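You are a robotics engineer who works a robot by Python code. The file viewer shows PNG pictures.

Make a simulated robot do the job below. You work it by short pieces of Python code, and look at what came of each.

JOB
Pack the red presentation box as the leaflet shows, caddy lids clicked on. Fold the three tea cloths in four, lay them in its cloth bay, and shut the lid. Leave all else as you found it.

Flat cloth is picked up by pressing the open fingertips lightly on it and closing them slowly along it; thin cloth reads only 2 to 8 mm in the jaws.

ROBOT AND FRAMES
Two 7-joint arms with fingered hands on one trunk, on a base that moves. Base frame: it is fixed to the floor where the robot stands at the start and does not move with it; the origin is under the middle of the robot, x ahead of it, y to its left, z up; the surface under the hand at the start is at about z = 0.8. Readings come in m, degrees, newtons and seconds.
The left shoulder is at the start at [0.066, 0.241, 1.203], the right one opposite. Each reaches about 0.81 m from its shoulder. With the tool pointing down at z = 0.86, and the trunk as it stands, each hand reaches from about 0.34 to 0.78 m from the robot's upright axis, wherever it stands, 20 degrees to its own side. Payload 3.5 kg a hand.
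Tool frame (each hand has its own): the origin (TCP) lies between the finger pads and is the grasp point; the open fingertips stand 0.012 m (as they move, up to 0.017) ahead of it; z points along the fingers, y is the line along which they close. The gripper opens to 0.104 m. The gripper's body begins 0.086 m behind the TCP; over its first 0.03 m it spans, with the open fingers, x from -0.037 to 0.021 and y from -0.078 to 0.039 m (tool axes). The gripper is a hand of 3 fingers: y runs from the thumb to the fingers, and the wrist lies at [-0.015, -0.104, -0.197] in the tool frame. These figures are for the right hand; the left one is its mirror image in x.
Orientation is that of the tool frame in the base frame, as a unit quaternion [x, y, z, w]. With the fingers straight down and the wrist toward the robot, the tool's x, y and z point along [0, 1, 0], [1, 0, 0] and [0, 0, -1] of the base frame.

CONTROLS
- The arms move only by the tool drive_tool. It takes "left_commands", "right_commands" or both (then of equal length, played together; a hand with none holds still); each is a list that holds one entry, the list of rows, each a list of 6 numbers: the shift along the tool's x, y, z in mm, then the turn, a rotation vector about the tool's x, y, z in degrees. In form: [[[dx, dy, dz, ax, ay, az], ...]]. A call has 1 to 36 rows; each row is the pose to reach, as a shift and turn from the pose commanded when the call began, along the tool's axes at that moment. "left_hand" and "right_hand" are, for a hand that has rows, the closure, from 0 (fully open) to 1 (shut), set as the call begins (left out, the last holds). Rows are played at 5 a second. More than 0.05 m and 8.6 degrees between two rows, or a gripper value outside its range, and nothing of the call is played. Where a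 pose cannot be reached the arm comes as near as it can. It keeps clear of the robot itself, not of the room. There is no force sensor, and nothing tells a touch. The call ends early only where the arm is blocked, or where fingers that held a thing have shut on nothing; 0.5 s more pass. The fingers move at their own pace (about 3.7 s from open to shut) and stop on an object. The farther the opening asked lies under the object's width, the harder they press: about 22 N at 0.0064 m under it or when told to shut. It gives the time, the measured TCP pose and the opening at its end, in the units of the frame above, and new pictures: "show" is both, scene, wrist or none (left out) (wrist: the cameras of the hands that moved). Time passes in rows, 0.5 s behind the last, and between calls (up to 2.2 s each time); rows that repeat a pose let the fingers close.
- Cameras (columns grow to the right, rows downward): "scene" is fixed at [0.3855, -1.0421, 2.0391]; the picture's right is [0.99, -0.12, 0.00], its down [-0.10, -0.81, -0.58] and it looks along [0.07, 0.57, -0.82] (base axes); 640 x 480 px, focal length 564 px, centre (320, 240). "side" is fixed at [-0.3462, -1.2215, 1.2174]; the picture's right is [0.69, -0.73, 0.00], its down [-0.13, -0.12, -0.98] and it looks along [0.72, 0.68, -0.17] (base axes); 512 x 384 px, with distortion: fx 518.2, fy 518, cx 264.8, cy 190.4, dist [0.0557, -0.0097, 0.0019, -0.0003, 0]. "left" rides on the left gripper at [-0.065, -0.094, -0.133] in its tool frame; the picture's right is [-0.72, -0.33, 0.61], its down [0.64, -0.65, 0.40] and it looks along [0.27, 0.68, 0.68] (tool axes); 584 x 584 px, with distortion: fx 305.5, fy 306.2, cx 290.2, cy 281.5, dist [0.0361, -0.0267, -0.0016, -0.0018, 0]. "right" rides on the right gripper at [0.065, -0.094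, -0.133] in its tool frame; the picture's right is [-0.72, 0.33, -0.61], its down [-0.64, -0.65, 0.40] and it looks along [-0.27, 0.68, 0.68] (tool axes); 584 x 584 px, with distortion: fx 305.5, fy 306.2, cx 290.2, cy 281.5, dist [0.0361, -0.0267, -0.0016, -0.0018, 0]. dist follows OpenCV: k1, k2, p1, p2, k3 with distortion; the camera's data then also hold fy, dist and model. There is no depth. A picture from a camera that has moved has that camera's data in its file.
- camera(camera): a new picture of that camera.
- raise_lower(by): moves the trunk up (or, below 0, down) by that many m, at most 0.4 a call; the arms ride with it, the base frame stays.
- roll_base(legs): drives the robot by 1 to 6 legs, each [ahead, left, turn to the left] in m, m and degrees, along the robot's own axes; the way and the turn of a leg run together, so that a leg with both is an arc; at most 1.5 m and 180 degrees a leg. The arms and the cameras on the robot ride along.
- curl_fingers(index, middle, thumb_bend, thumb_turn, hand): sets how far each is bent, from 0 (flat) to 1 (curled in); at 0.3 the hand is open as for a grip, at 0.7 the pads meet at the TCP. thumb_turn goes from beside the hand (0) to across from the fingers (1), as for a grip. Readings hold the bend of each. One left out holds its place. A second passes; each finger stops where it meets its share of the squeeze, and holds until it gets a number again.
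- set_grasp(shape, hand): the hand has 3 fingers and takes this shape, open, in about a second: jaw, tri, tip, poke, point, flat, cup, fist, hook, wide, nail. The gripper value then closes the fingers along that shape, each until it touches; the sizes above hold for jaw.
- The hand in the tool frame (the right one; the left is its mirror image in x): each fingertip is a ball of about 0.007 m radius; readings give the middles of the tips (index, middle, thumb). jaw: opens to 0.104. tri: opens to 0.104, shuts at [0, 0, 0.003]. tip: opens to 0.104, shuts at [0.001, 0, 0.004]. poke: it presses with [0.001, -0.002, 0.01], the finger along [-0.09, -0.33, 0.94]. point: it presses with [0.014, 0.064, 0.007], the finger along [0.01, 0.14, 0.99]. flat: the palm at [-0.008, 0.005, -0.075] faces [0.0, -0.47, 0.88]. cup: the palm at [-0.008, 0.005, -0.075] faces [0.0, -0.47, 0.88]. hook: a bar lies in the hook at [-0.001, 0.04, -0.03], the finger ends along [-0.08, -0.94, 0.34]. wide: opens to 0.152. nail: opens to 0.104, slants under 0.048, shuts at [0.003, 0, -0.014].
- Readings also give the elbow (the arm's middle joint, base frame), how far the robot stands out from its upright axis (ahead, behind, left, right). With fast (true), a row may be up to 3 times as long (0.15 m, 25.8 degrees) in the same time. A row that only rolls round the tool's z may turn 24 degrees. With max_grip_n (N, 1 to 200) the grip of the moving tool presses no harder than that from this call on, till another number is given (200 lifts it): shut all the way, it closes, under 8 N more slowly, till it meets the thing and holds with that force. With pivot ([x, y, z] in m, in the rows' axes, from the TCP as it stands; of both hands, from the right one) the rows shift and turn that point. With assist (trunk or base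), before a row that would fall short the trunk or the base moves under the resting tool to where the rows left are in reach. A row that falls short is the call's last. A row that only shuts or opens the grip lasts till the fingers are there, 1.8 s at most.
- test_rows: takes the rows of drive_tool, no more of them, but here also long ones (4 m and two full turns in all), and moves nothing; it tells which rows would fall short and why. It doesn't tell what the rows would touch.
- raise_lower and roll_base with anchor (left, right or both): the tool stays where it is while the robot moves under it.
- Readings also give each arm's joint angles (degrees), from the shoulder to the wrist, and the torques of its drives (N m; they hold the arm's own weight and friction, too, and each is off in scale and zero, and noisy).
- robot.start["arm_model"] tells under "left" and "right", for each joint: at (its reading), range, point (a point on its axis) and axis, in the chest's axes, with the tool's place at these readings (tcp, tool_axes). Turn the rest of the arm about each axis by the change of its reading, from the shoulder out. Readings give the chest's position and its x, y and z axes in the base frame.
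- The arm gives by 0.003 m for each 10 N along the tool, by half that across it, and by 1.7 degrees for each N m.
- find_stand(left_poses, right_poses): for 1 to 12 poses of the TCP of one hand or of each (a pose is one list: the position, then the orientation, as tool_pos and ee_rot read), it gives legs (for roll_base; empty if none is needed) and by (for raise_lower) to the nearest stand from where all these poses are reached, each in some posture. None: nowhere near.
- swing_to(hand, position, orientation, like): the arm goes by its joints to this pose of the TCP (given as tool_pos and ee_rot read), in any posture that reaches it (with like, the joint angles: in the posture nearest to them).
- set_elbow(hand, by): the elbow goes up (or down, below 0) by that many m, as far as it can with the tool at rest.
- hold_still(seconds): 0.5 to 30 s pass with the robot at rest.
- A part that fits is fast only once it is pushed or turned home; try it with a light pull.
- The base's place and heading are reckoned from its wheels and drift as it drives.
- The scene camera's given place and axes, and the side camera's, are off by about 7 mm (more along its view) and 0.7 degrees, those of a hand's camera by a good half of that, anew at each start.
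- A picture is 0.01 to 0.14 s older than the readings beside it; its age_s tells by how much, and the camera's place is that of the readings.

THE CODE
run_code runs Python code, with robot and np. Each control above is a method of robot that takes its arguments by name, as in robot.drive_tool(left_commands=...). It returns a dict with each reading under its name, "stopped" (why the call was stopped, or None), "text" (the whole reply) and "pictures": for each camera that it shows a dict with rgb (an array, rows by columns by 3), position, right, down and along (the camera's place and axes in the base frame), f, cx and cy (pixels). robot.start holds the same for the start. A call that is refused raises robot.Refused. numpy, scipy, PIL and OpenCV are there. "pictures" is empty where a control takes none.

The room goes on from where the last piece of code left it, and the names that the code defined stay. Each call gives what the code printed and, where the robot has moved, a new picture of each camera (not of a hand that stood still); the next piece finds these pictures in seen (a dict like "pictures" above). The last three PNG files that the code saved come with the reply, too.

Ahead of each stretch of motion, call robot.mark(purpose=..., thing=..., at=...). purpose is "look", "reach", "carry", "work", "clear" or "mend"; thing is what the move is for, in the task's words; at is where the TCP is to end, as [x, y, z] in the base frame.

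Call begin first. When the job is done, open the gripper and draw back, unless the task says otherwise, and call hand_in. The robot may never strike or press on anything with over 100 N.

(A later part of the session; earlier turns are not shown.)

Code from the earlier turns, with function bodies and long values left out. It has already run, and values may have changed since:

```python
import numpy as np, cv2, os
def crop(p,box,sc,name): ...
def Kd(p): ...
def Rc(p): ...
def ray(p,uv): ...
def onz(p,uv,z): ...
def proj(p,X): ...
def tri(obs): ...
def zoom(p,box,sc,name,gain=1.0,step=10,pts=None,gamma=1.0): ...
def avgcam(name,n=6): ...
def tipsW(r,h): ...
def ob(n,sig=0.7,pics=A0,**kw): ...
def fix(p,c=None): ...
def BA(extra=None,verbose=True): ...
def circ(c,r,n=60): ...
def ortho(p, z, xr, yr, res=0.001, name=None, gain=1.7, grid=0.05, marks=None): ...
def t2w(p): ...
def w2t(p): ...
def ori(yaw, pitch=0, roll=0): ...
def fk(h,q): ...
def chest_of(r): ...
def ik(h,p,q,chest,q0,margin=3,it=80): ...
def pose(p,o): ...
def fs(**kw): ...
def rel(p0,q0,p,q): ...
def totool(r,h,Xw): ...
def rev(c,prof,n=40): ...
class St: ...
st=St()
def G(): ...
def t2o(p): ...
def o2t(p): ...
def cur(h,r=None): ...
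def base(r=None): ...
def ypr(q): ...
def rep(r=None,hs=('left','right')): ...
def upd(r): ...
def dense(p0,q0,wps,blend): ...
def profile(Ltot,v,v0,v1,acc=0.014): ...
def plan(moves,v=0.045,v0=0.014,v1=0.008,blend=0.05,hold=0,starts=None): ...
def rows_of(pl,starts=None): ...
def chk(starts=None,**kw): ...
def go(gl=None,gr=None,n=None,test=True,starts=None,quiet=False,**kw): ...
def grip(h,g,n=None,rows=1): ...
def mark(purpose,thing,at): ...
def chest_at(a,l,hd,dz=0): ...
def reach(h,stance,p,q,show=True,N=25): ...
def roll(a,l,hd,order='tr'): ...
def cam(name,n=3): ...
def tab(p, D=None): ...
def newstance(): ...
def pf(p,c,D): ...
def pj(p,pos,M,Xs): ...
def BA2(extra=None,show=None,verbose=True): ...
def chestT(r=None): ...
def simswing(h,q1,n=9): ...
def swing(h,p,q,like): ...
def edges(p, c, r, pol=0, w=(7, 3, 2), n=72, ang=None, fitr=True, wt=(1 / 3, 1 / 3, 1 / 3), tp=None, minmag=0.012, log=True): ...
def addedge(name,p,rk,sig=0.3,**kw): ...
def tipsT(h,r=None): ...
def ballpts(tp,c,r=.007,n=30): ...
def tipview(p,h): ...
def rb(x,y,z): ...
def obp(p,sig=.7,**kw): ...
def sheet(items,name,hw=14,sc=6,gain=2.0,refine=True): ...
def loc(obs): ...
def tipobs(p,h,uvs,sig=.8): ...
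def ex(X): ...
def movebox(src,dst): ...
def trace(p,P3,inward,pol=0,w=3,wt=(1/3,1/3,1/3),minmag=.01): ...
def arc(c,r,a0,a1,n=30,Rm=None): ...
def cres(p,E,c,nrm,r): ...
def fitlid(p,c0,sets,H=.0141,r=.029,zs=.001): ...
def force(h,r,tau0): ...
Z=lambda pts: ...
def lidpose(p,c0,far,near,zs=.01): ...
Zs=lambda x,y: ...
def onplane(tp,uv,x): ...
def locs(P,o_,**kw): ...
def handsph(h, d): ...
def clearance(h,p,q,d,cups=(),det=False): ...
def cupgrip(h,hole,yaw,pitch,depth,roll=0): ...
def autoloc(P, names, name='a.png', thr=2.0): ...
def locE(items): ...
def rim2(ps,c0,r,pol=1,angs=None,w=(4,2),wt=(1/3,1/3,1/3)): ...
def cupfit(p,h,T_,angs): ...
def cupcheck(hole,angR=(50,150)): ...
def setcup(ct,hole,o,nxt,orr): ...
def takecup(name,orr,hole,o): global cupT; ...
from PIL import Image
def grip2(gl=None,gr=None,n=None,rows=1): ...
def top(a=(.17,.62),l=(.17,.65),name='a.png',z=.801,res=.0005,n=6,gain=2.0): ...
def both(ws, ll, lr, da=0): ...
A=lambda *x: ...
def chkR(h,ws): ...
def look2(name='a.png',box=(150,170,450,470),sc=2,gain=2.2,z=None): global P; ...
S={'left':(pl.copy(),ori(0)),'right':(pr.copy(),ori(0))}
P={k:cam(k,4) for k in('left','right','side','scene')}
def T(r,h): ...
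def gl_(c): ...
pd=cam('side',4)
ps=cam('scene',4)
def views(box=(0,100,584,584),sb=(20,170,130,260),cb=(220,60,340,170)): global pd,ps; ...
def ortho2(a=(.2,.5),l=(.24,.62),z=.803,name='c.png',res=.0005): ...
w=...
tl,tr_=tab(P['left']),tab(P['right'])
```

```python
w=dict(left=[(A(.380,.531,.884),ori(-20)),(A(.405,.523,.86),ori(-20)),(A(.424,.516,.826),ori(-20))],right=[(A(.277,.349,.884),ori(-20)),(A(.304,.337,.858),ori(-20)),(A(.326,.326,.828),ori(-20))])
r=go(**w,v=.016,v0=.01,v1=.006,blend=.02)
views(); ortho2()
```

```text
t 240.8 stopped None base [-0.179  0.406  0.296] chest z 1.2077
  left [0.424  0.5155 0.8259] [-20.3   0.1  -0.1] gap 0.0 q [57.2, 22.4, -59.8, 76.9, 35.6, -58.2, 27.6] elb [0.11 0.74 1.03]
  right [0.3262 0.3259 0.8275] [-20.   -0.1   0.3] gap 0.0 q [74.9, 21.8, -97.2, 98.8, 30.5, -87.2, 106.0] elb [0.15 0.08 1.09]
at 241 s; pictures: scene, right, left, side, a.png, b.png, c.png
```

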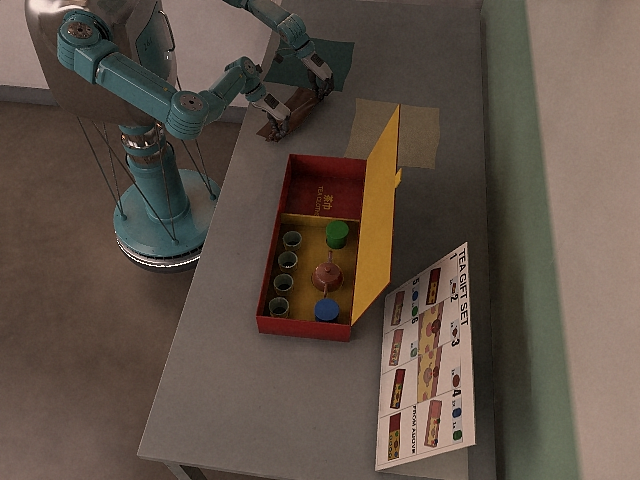

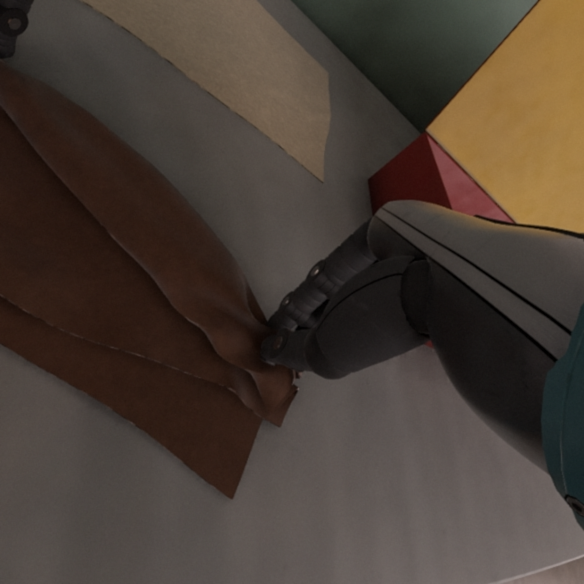

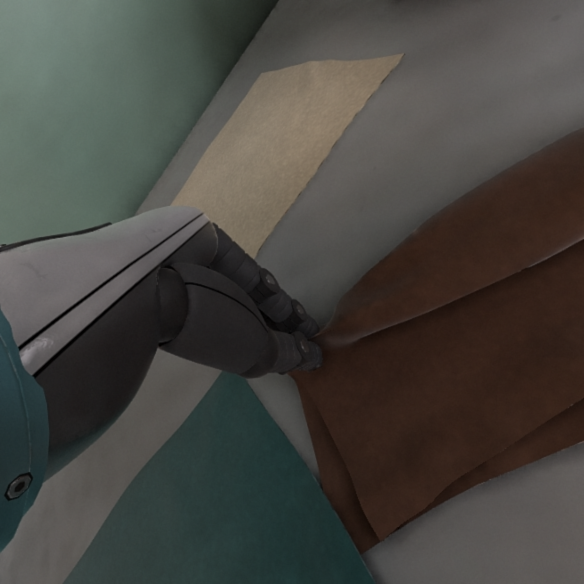

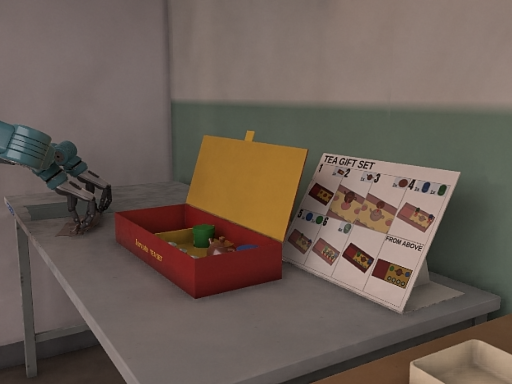

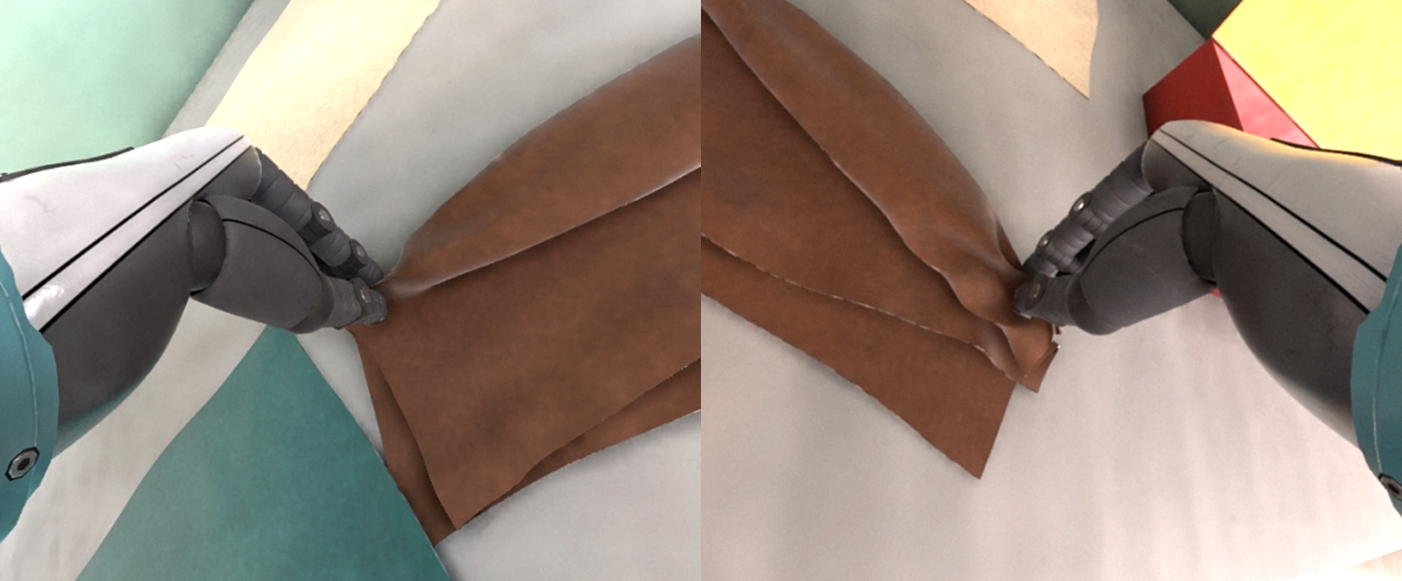

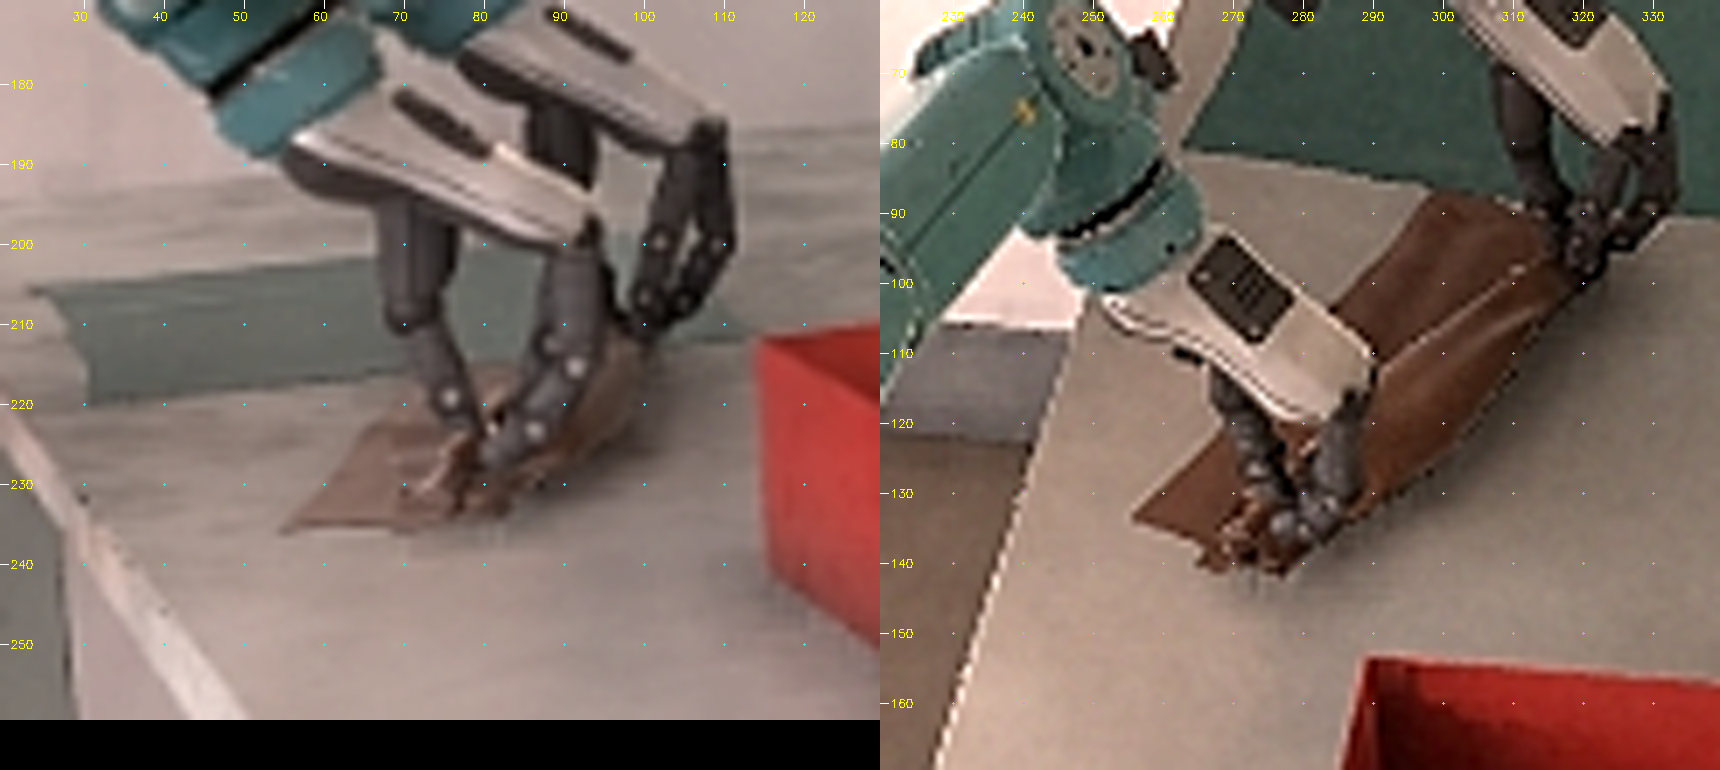

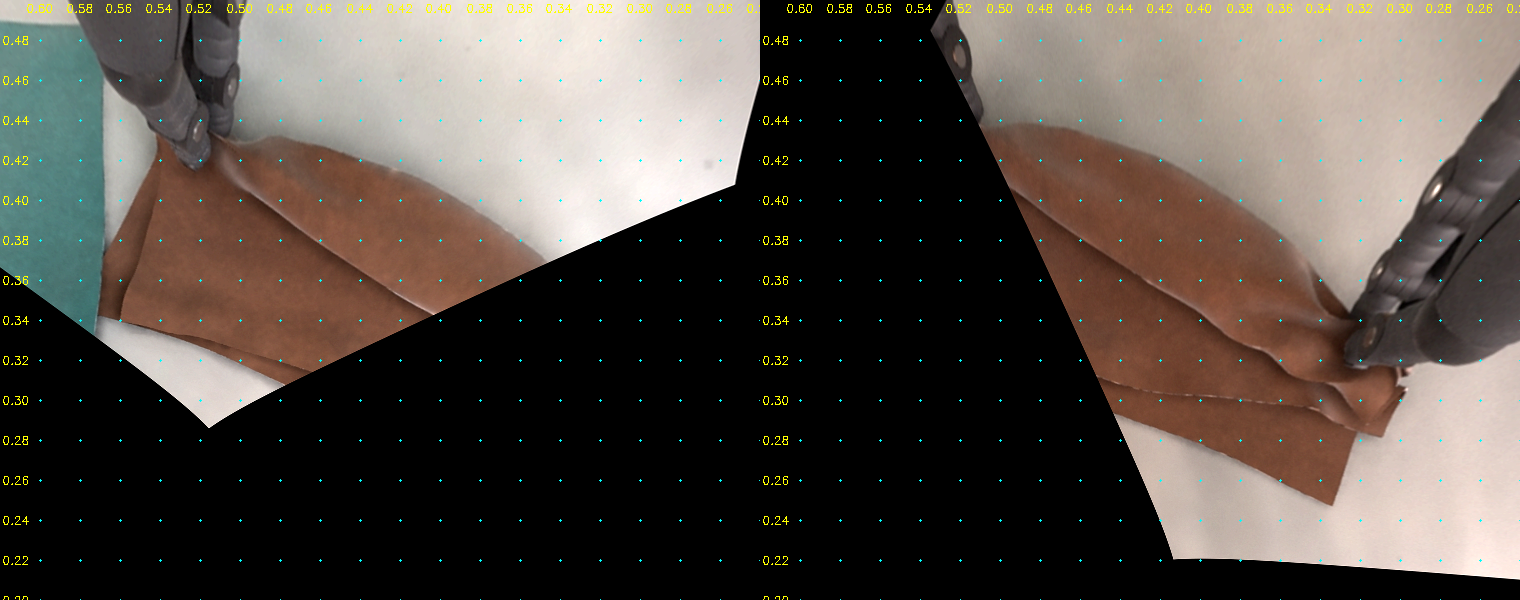

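```python
u=A(.927,-.375,0); v=A(.375,.927,0); R0_=A(.262,.349,0); L0_=R0_+.217*v
def pairs(ws,yaw=-21): return dict(left=[(L0_+s*u+[0,0,z],ori(yaw)) for s,z in ws],right=[(R0_+s*u+[0,0,z],ori(yaw)) for s,z in ws])
w=pairs([(.06,.868),(.025,.912),(0,.928)]); chk(**w)
r=go(**w,v=.024,v0=.01,v1=.008,blend=.02)
views()
```

```text
rows 6 every row is in reach
left fingertips at the last pose, as now bent (base frame): [[0.463, 0.453, 0.924], [0.474, 0.466, 0.923], [0.455, 0.466, 0.923]]
right fingertips at the last pose, as now bent (base frame): [[0.342, 0.287, 0.924], [0.33, 0.275, 0.924], [0.328, 0.291, 0.924]]
t 242.8 stopped None base [-0.179  0.406  0.296] chest z 1.2078
  left [0.3439 0.5507 0.9282] [-20.9  -0.2  -0. ] gap 0.0 q [58.0, 38.2, -55.0, 109.9, 41.9, -76.7, 36.3] elb [0.09 0.82 1.06]
  right [0.2622 0.3497 0.9287] [-21.3  -0.1  -0.1] gap 0.0 q [85.1, 19.5, -94.0, 117.2, 43.5, -106.1, 115.8] elb [0.17 0.1  1.14]
at 244 s; pictures: scene, right, left, side, a.png, b.png
```

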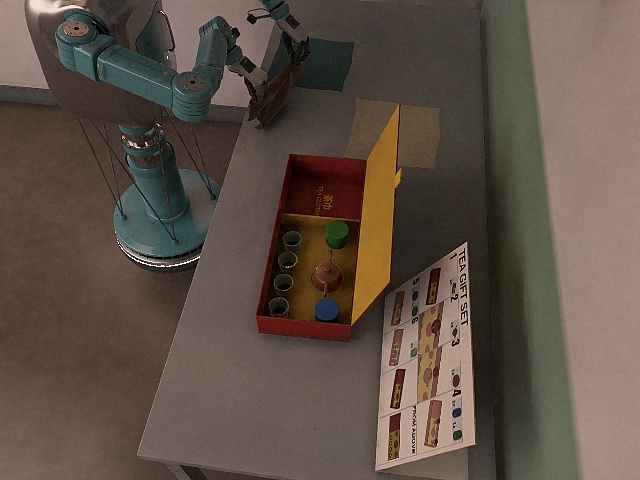

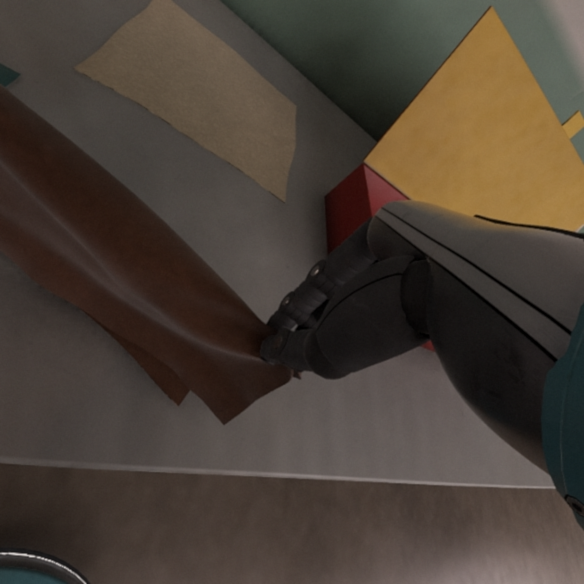

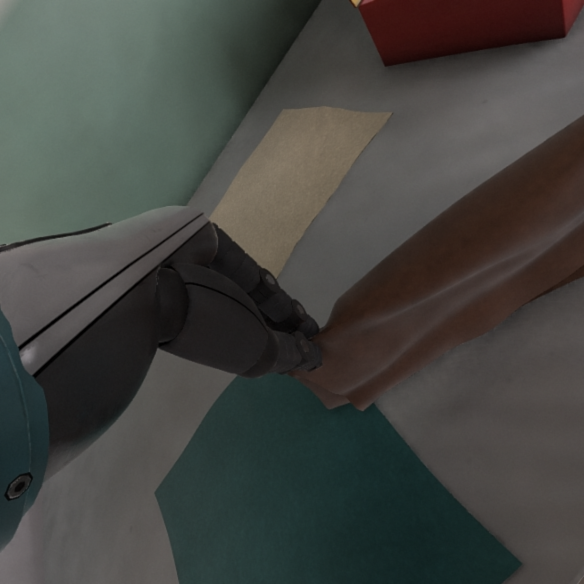

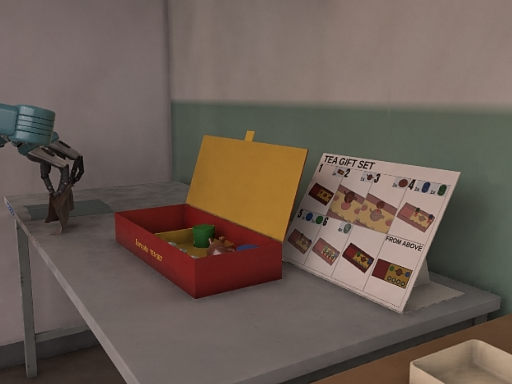

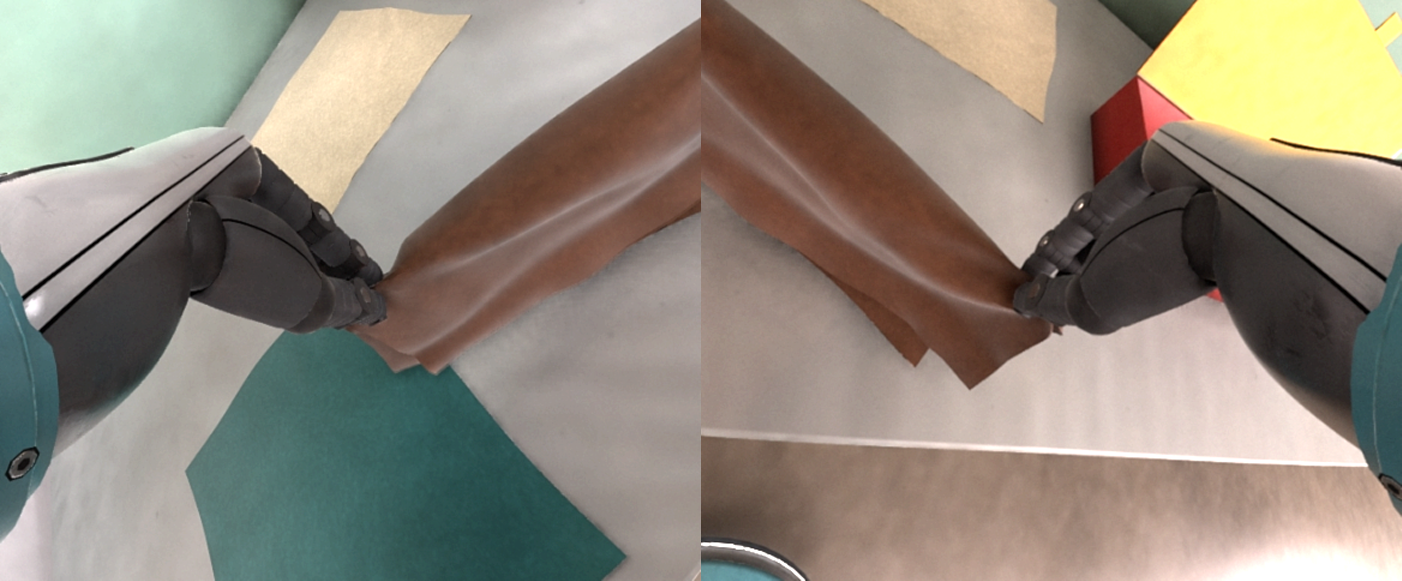

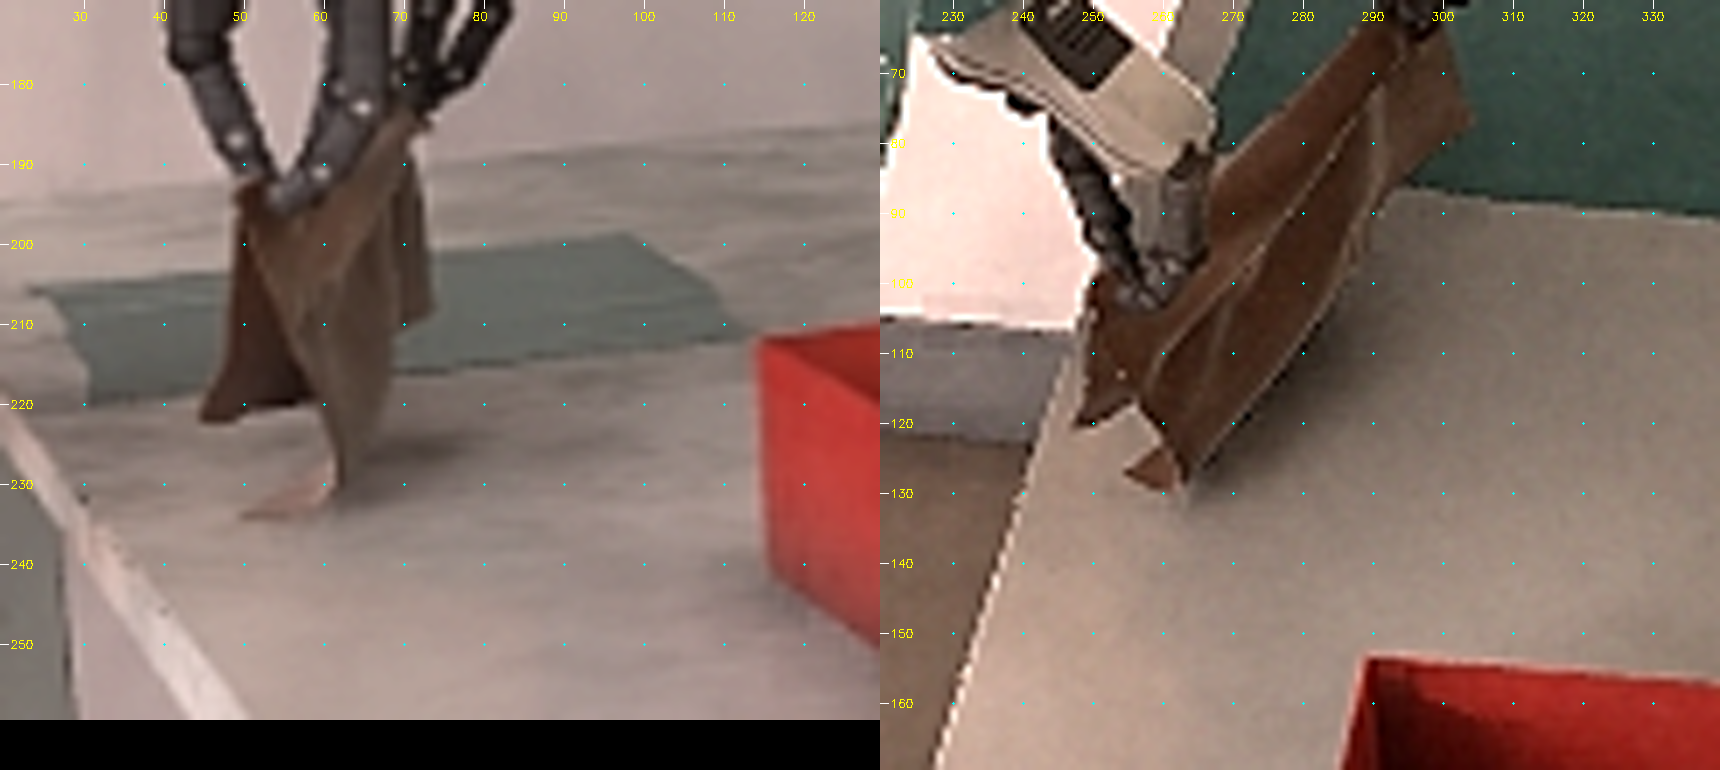

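```python
mark('mend','brown tea cloth',(.48,.37,.82))
w=dict(left=[(A(.395,.528,.900),ori(-14)),(A(.45,.495,.858),ori(-7)),(A(.485,.480,.826),ori(-4))],right=[(A(.345,.316,.900),ori(-14)),(A(.425,.278,.858),ori(-7)),(A(.470,.262,.826),ori(-4))])
chk(**w)
r=go(**w,v=.028,v0=.012,v1=.007,blend=.03)
views(cb=(230,60,350,170)); ortho2(a=(.24,.54),l=(.2,.6))
```

```text
rows 9 every row is in reach
left fingertips at the last pose, as now bent (base frame): [[0.585, 0.35, 0.822], [0.592, 0.366, 0.821], [0.574, 0.361, 0.821]]
right fingertips at the last pose, as now bent (base frame): [[0.522, 0.153, 0.821], [0.514, 0.139, 0.821], [0.507, 0.154, 0.821]]
t 246.1 stopped None base [-0.179  0.406  0.296] chest z 1.2077
  left [0.4849 0.479  0.8262] [-4.4  0.   0.4] gap 0.0 q [64.8, 4.6, -59.4, 49.7, 25.8, -57.1, 39.4] elb [0.15 0.65 1.06]
  right [0.47   0.262  0.8255] [-4.2 -0.2  0.1] gap 0.0 q [80.6, 21.8, -98.0, 65.4, 45.1, -51.6, 69.1] elb [0.17 0.08 1.12]
at 246 s; pictures: scene, right, left, side, a.png, b.png, c.png
```

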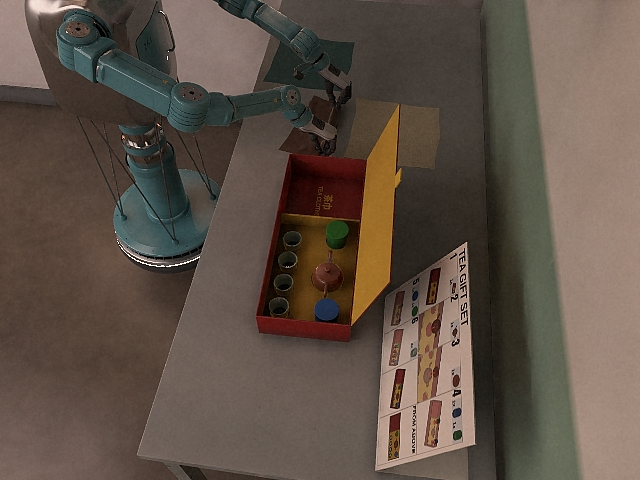

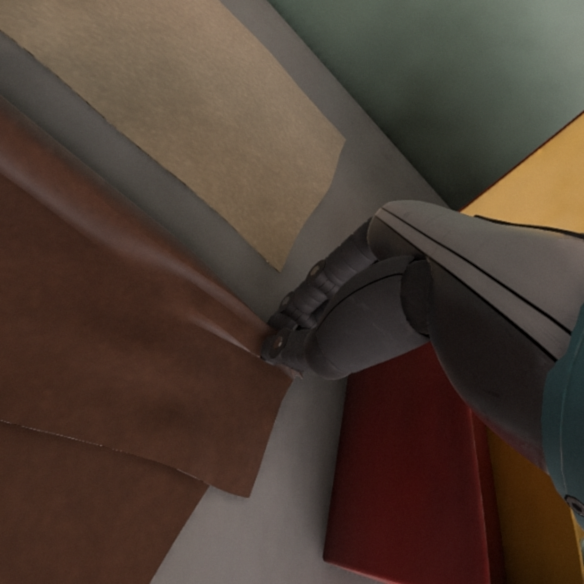

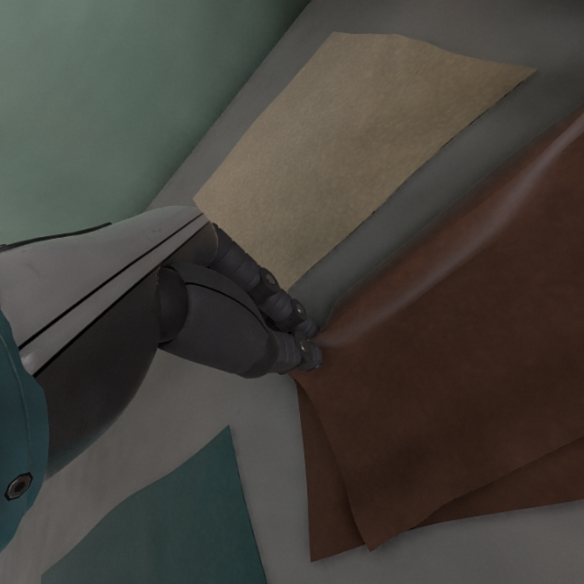

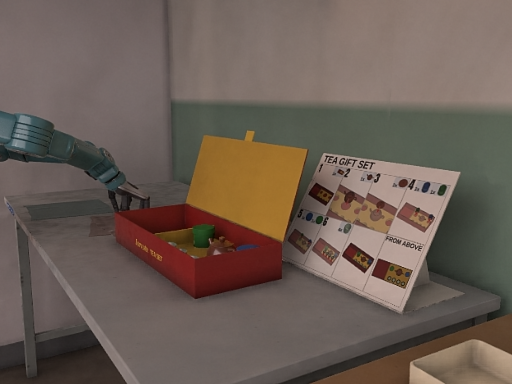

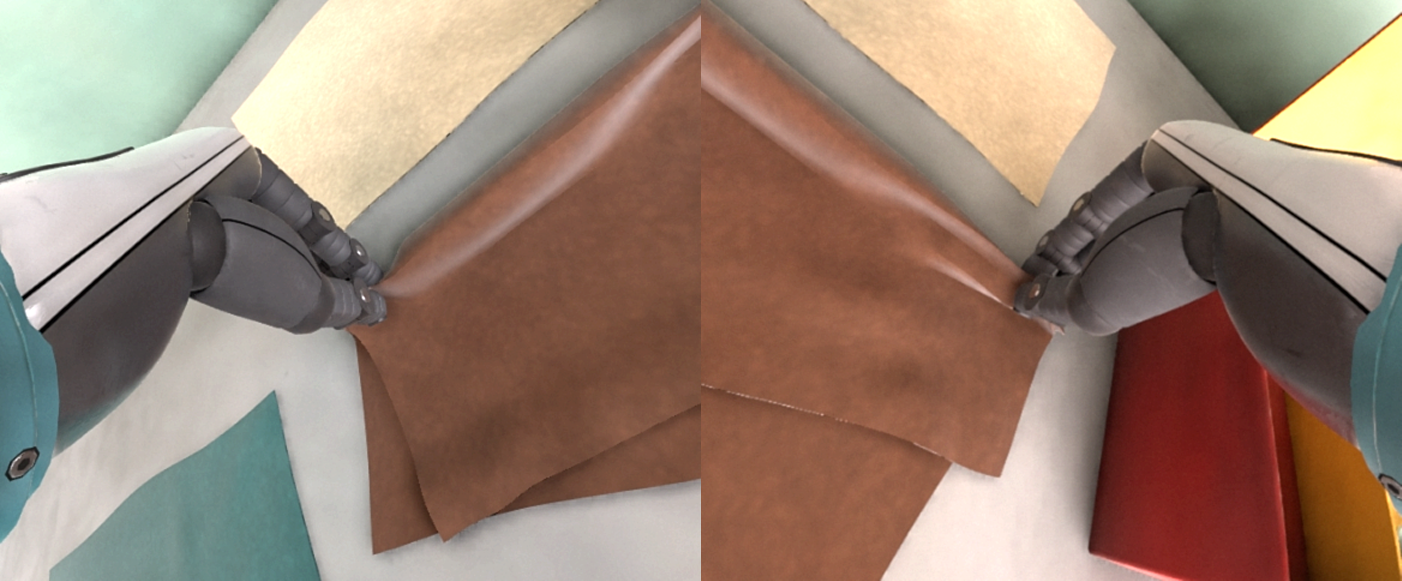

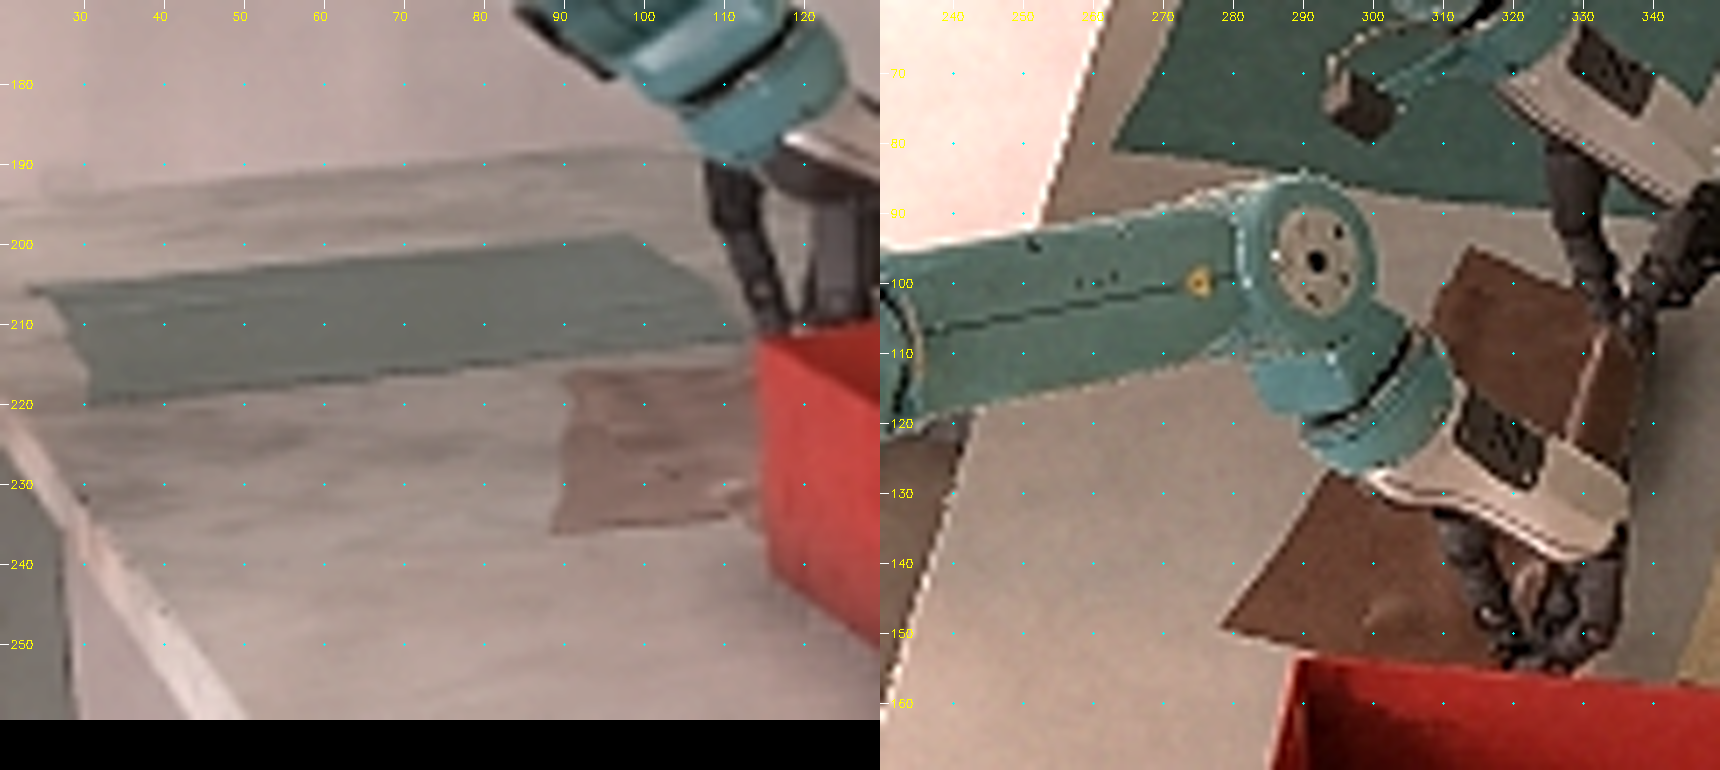

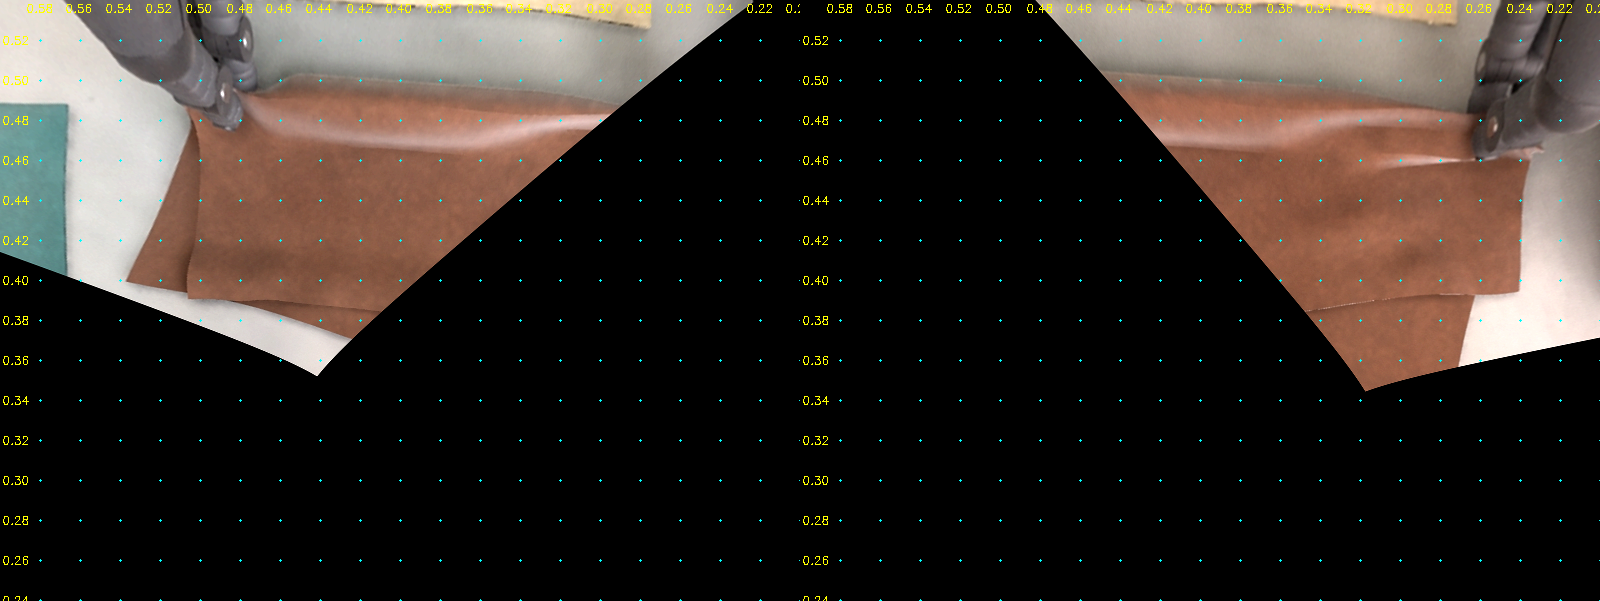

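```python
print(onz(tab(ps),(278,149),.801))
mark('mend','brown tea cloth',(.395,.41,.812))
r=grip2(.74,.74)
w=dict(left=[(A(.478,.484,.856),ori(-8)),(A(.44,.515,.862),ori(-16)),(A(.423,.523,.836),ori(-20))],right=[(A(.46,.264,.856),ori(-7)),(A(.385,.282,.862),ori(-12)),(A(.360,.286,.836),ori(-13))])
r=go(**w,v=.03,v0=.012,v1=.008,blend=.03)
look2(z=.801); ortho2(a=(.28,.54),l=(.2,.6),z=.801)
```

```text
[0.32929968 0.2767719  0.801     ]
t 247.3 stopped None base [-0.179  0.406  0.296] chest z 1.2077
  left [0.4847 0.4793 0.8261] [-4.4 -0.1  0.3] gap 0.025 q [64.8, 4.7, -59.4, 49.9, 25.7, -57.1, 39.5] elb [0.15 0.65 1.06]
  right [0.4698 0.2619 0.8257] [-4.3 -0.1  0.2] gap 0.0269 q [80.6, 21.8, -98.0, 65.6, 44.9, -51.7, 69.3] elb [0.17 0.08 1.12]
  tips [[-0.0059, 0.0214, 0.0045], [0.0116, 0.0219, 0.0038], [-0.0005, -0.0204, 0.0034]] [0.59, 0.59, 0.61, 1.0]
  tips [[0.0068, 0.0208, 0.0041], [-0.0111, 0.0213, 0.0039], [0.0004, -0.0213, 0.0033]] [0.6, 0.6, 0.6, 1.0]
t 249.1 stopped None base [-0.179  0.406  0.296] chest z 1.2071
  left [0.4227 0.5231 0.8354] [-19.7   0.    0. ] gap 0.025 q [57.7, 23.9, -59.4, 79.1, 36.4, -59.8, 27.9] elb [0.11 0.75 1.03]
  right [0.3605 0.2852 0.8354] [-12.7   0.4  -0.1] gap 0.0269 q [79.2, 28.9, -99.3, 97.7, 32.7, -75.5, 96.0] elb [0.15 0.05 1.11]
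at 249 s; pictures: scene, right, left, side, a.png, c.png
```

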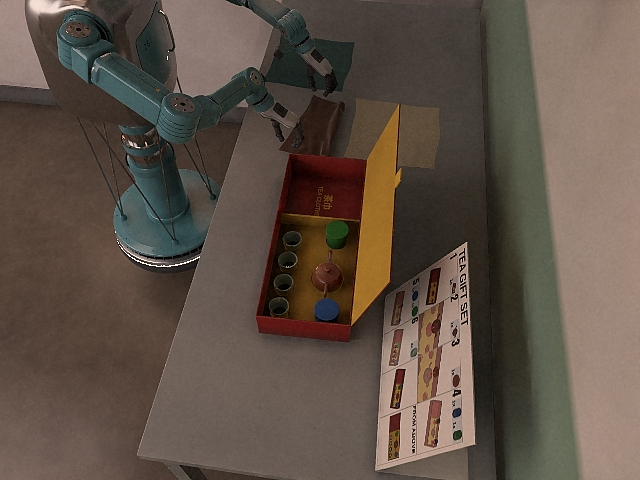

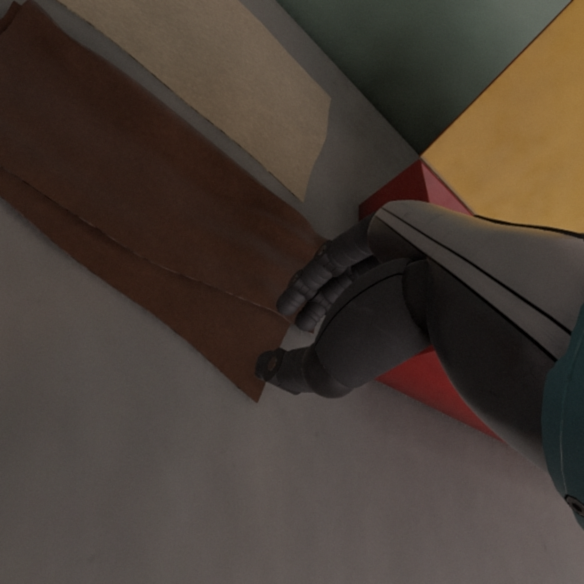

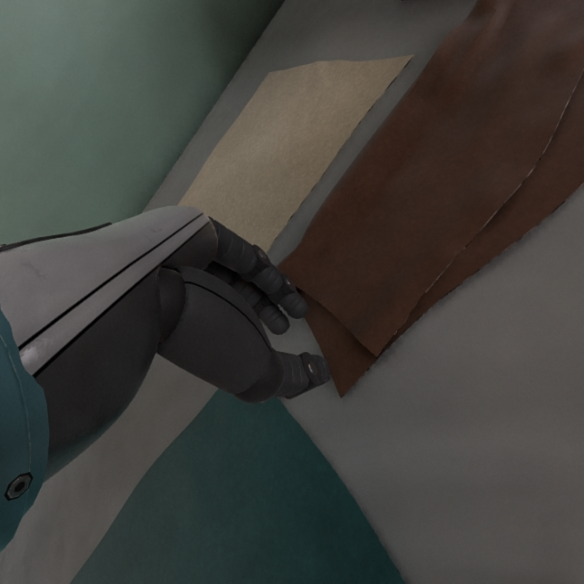

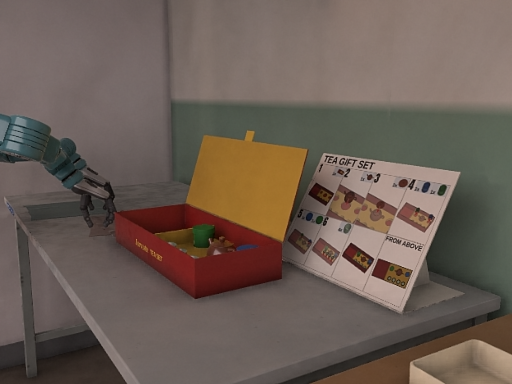

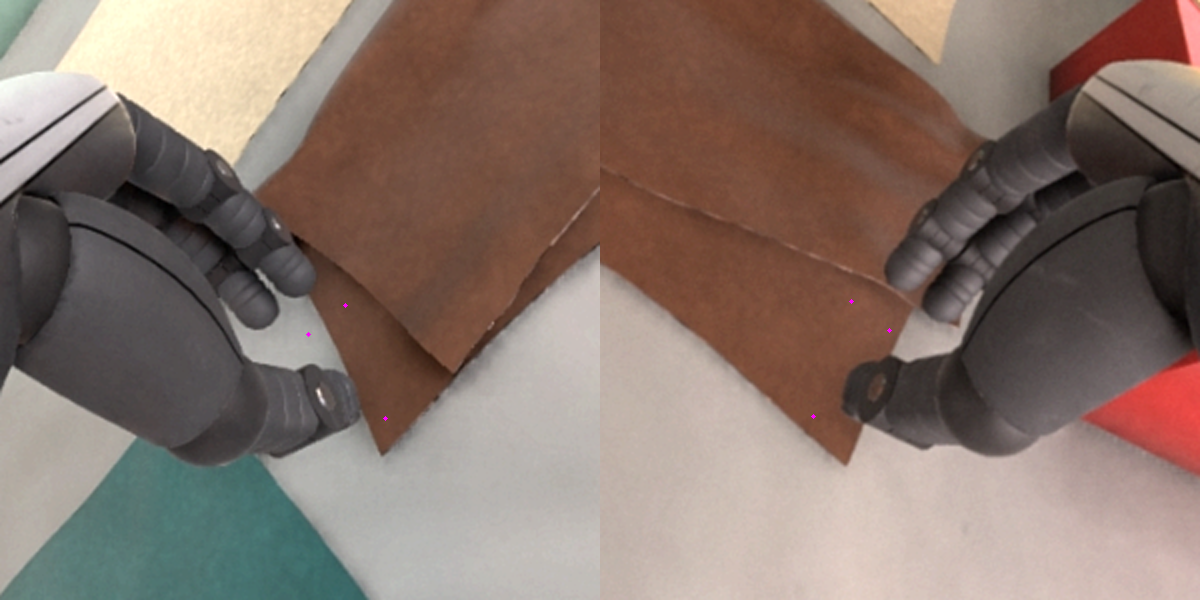

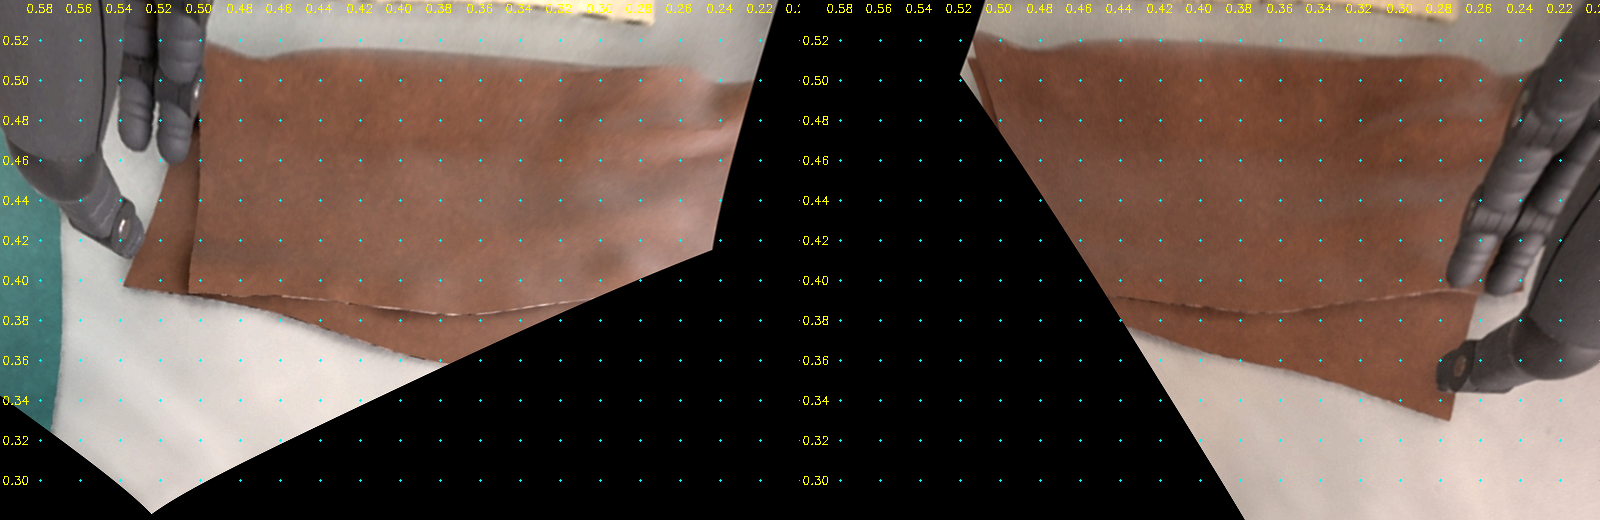

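```python
def pinch(S_,n=7):
    global S
    S={h:(np.array(p,float),q) for h,(p,q) in S_.items()}
    tau0={h:np.array(st.r[h+'_joint torques']) for h in S}
    r=go(**{h:[S[h]] for h in S},v0=.009,v1=.004,v=.014)
    for h in S: print(h,np.round(tipsT(h)[:,2],4).tolist(),force(h,r,tau0[h]).round(1))
    return grip2(1 if 'left' in S else None,1 if 'right' in S else None,n)
r=pinch(dict(left=(A(.4215,.5225,.8105),ori(-20)),right=(A(.359,.286,.8105),ori(-13))))
look2()
```

```text
t 250.2 stopped None base [-0.179  0.406  0.296] chest z 1.208
  left [0.4218 0.5219 0.8123] [-19.7   0.1  -0.1] gap 0.0252 q [55.9, 22.7, -59.9, 75.9, 34.9, -56.3, 27.5] elb [0.11 0.74 1.03]
  right [0.3583 0.2865 0.8126] [-12.6  -0.2  -0.1] gap 0.0271 q [77.3, 27.6, -100.9, 94.6, 31.2, -73.0, 97.0] elb [0.15 0.05 1.1 ]
left [0.8078, 0.8085, 0.8089] [-3.9  2.3  6.1]
right [0.8084, 0.8086, 0.8094] [0.5 0.2 3.7]
t 252.4 stopped None base [-0.179  0.406  0.296] chest z 1.2078
  left [0.4222 0.5213 0.8127] [-19.7   0.2  -0.1] gap 0.0 q [56.0, 22.7, -59.9, 75.8, 35.0, -56.3, 27.5] elb [0.11 0.74 1.03]
  right [0.3589 0.2871 0.8136] [-13.   -0.3   0. ] gap 0.0 q [77.3, 27.5, -100.7, 94.7, 31.3, -73.2, 97.3] elb [0.15 0.05 1.1 ]
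  tips [[-0.006, 0.0053, 0.0036], [0.0106, 0.001, 0.0048], [0.0013, -0.005, 0.0041]] [0.7, 0.71, 0.7, 1.0]
  tips [[0.0061, 0.0048, 0.005], [-0.0118, 0.0016, 0.005], [0.0001, -0.0082, 0.0036]] [0.69, 0.71, 0.7, 1.0]
at 252 s; pictures: scene, right, left, side, a.png
```

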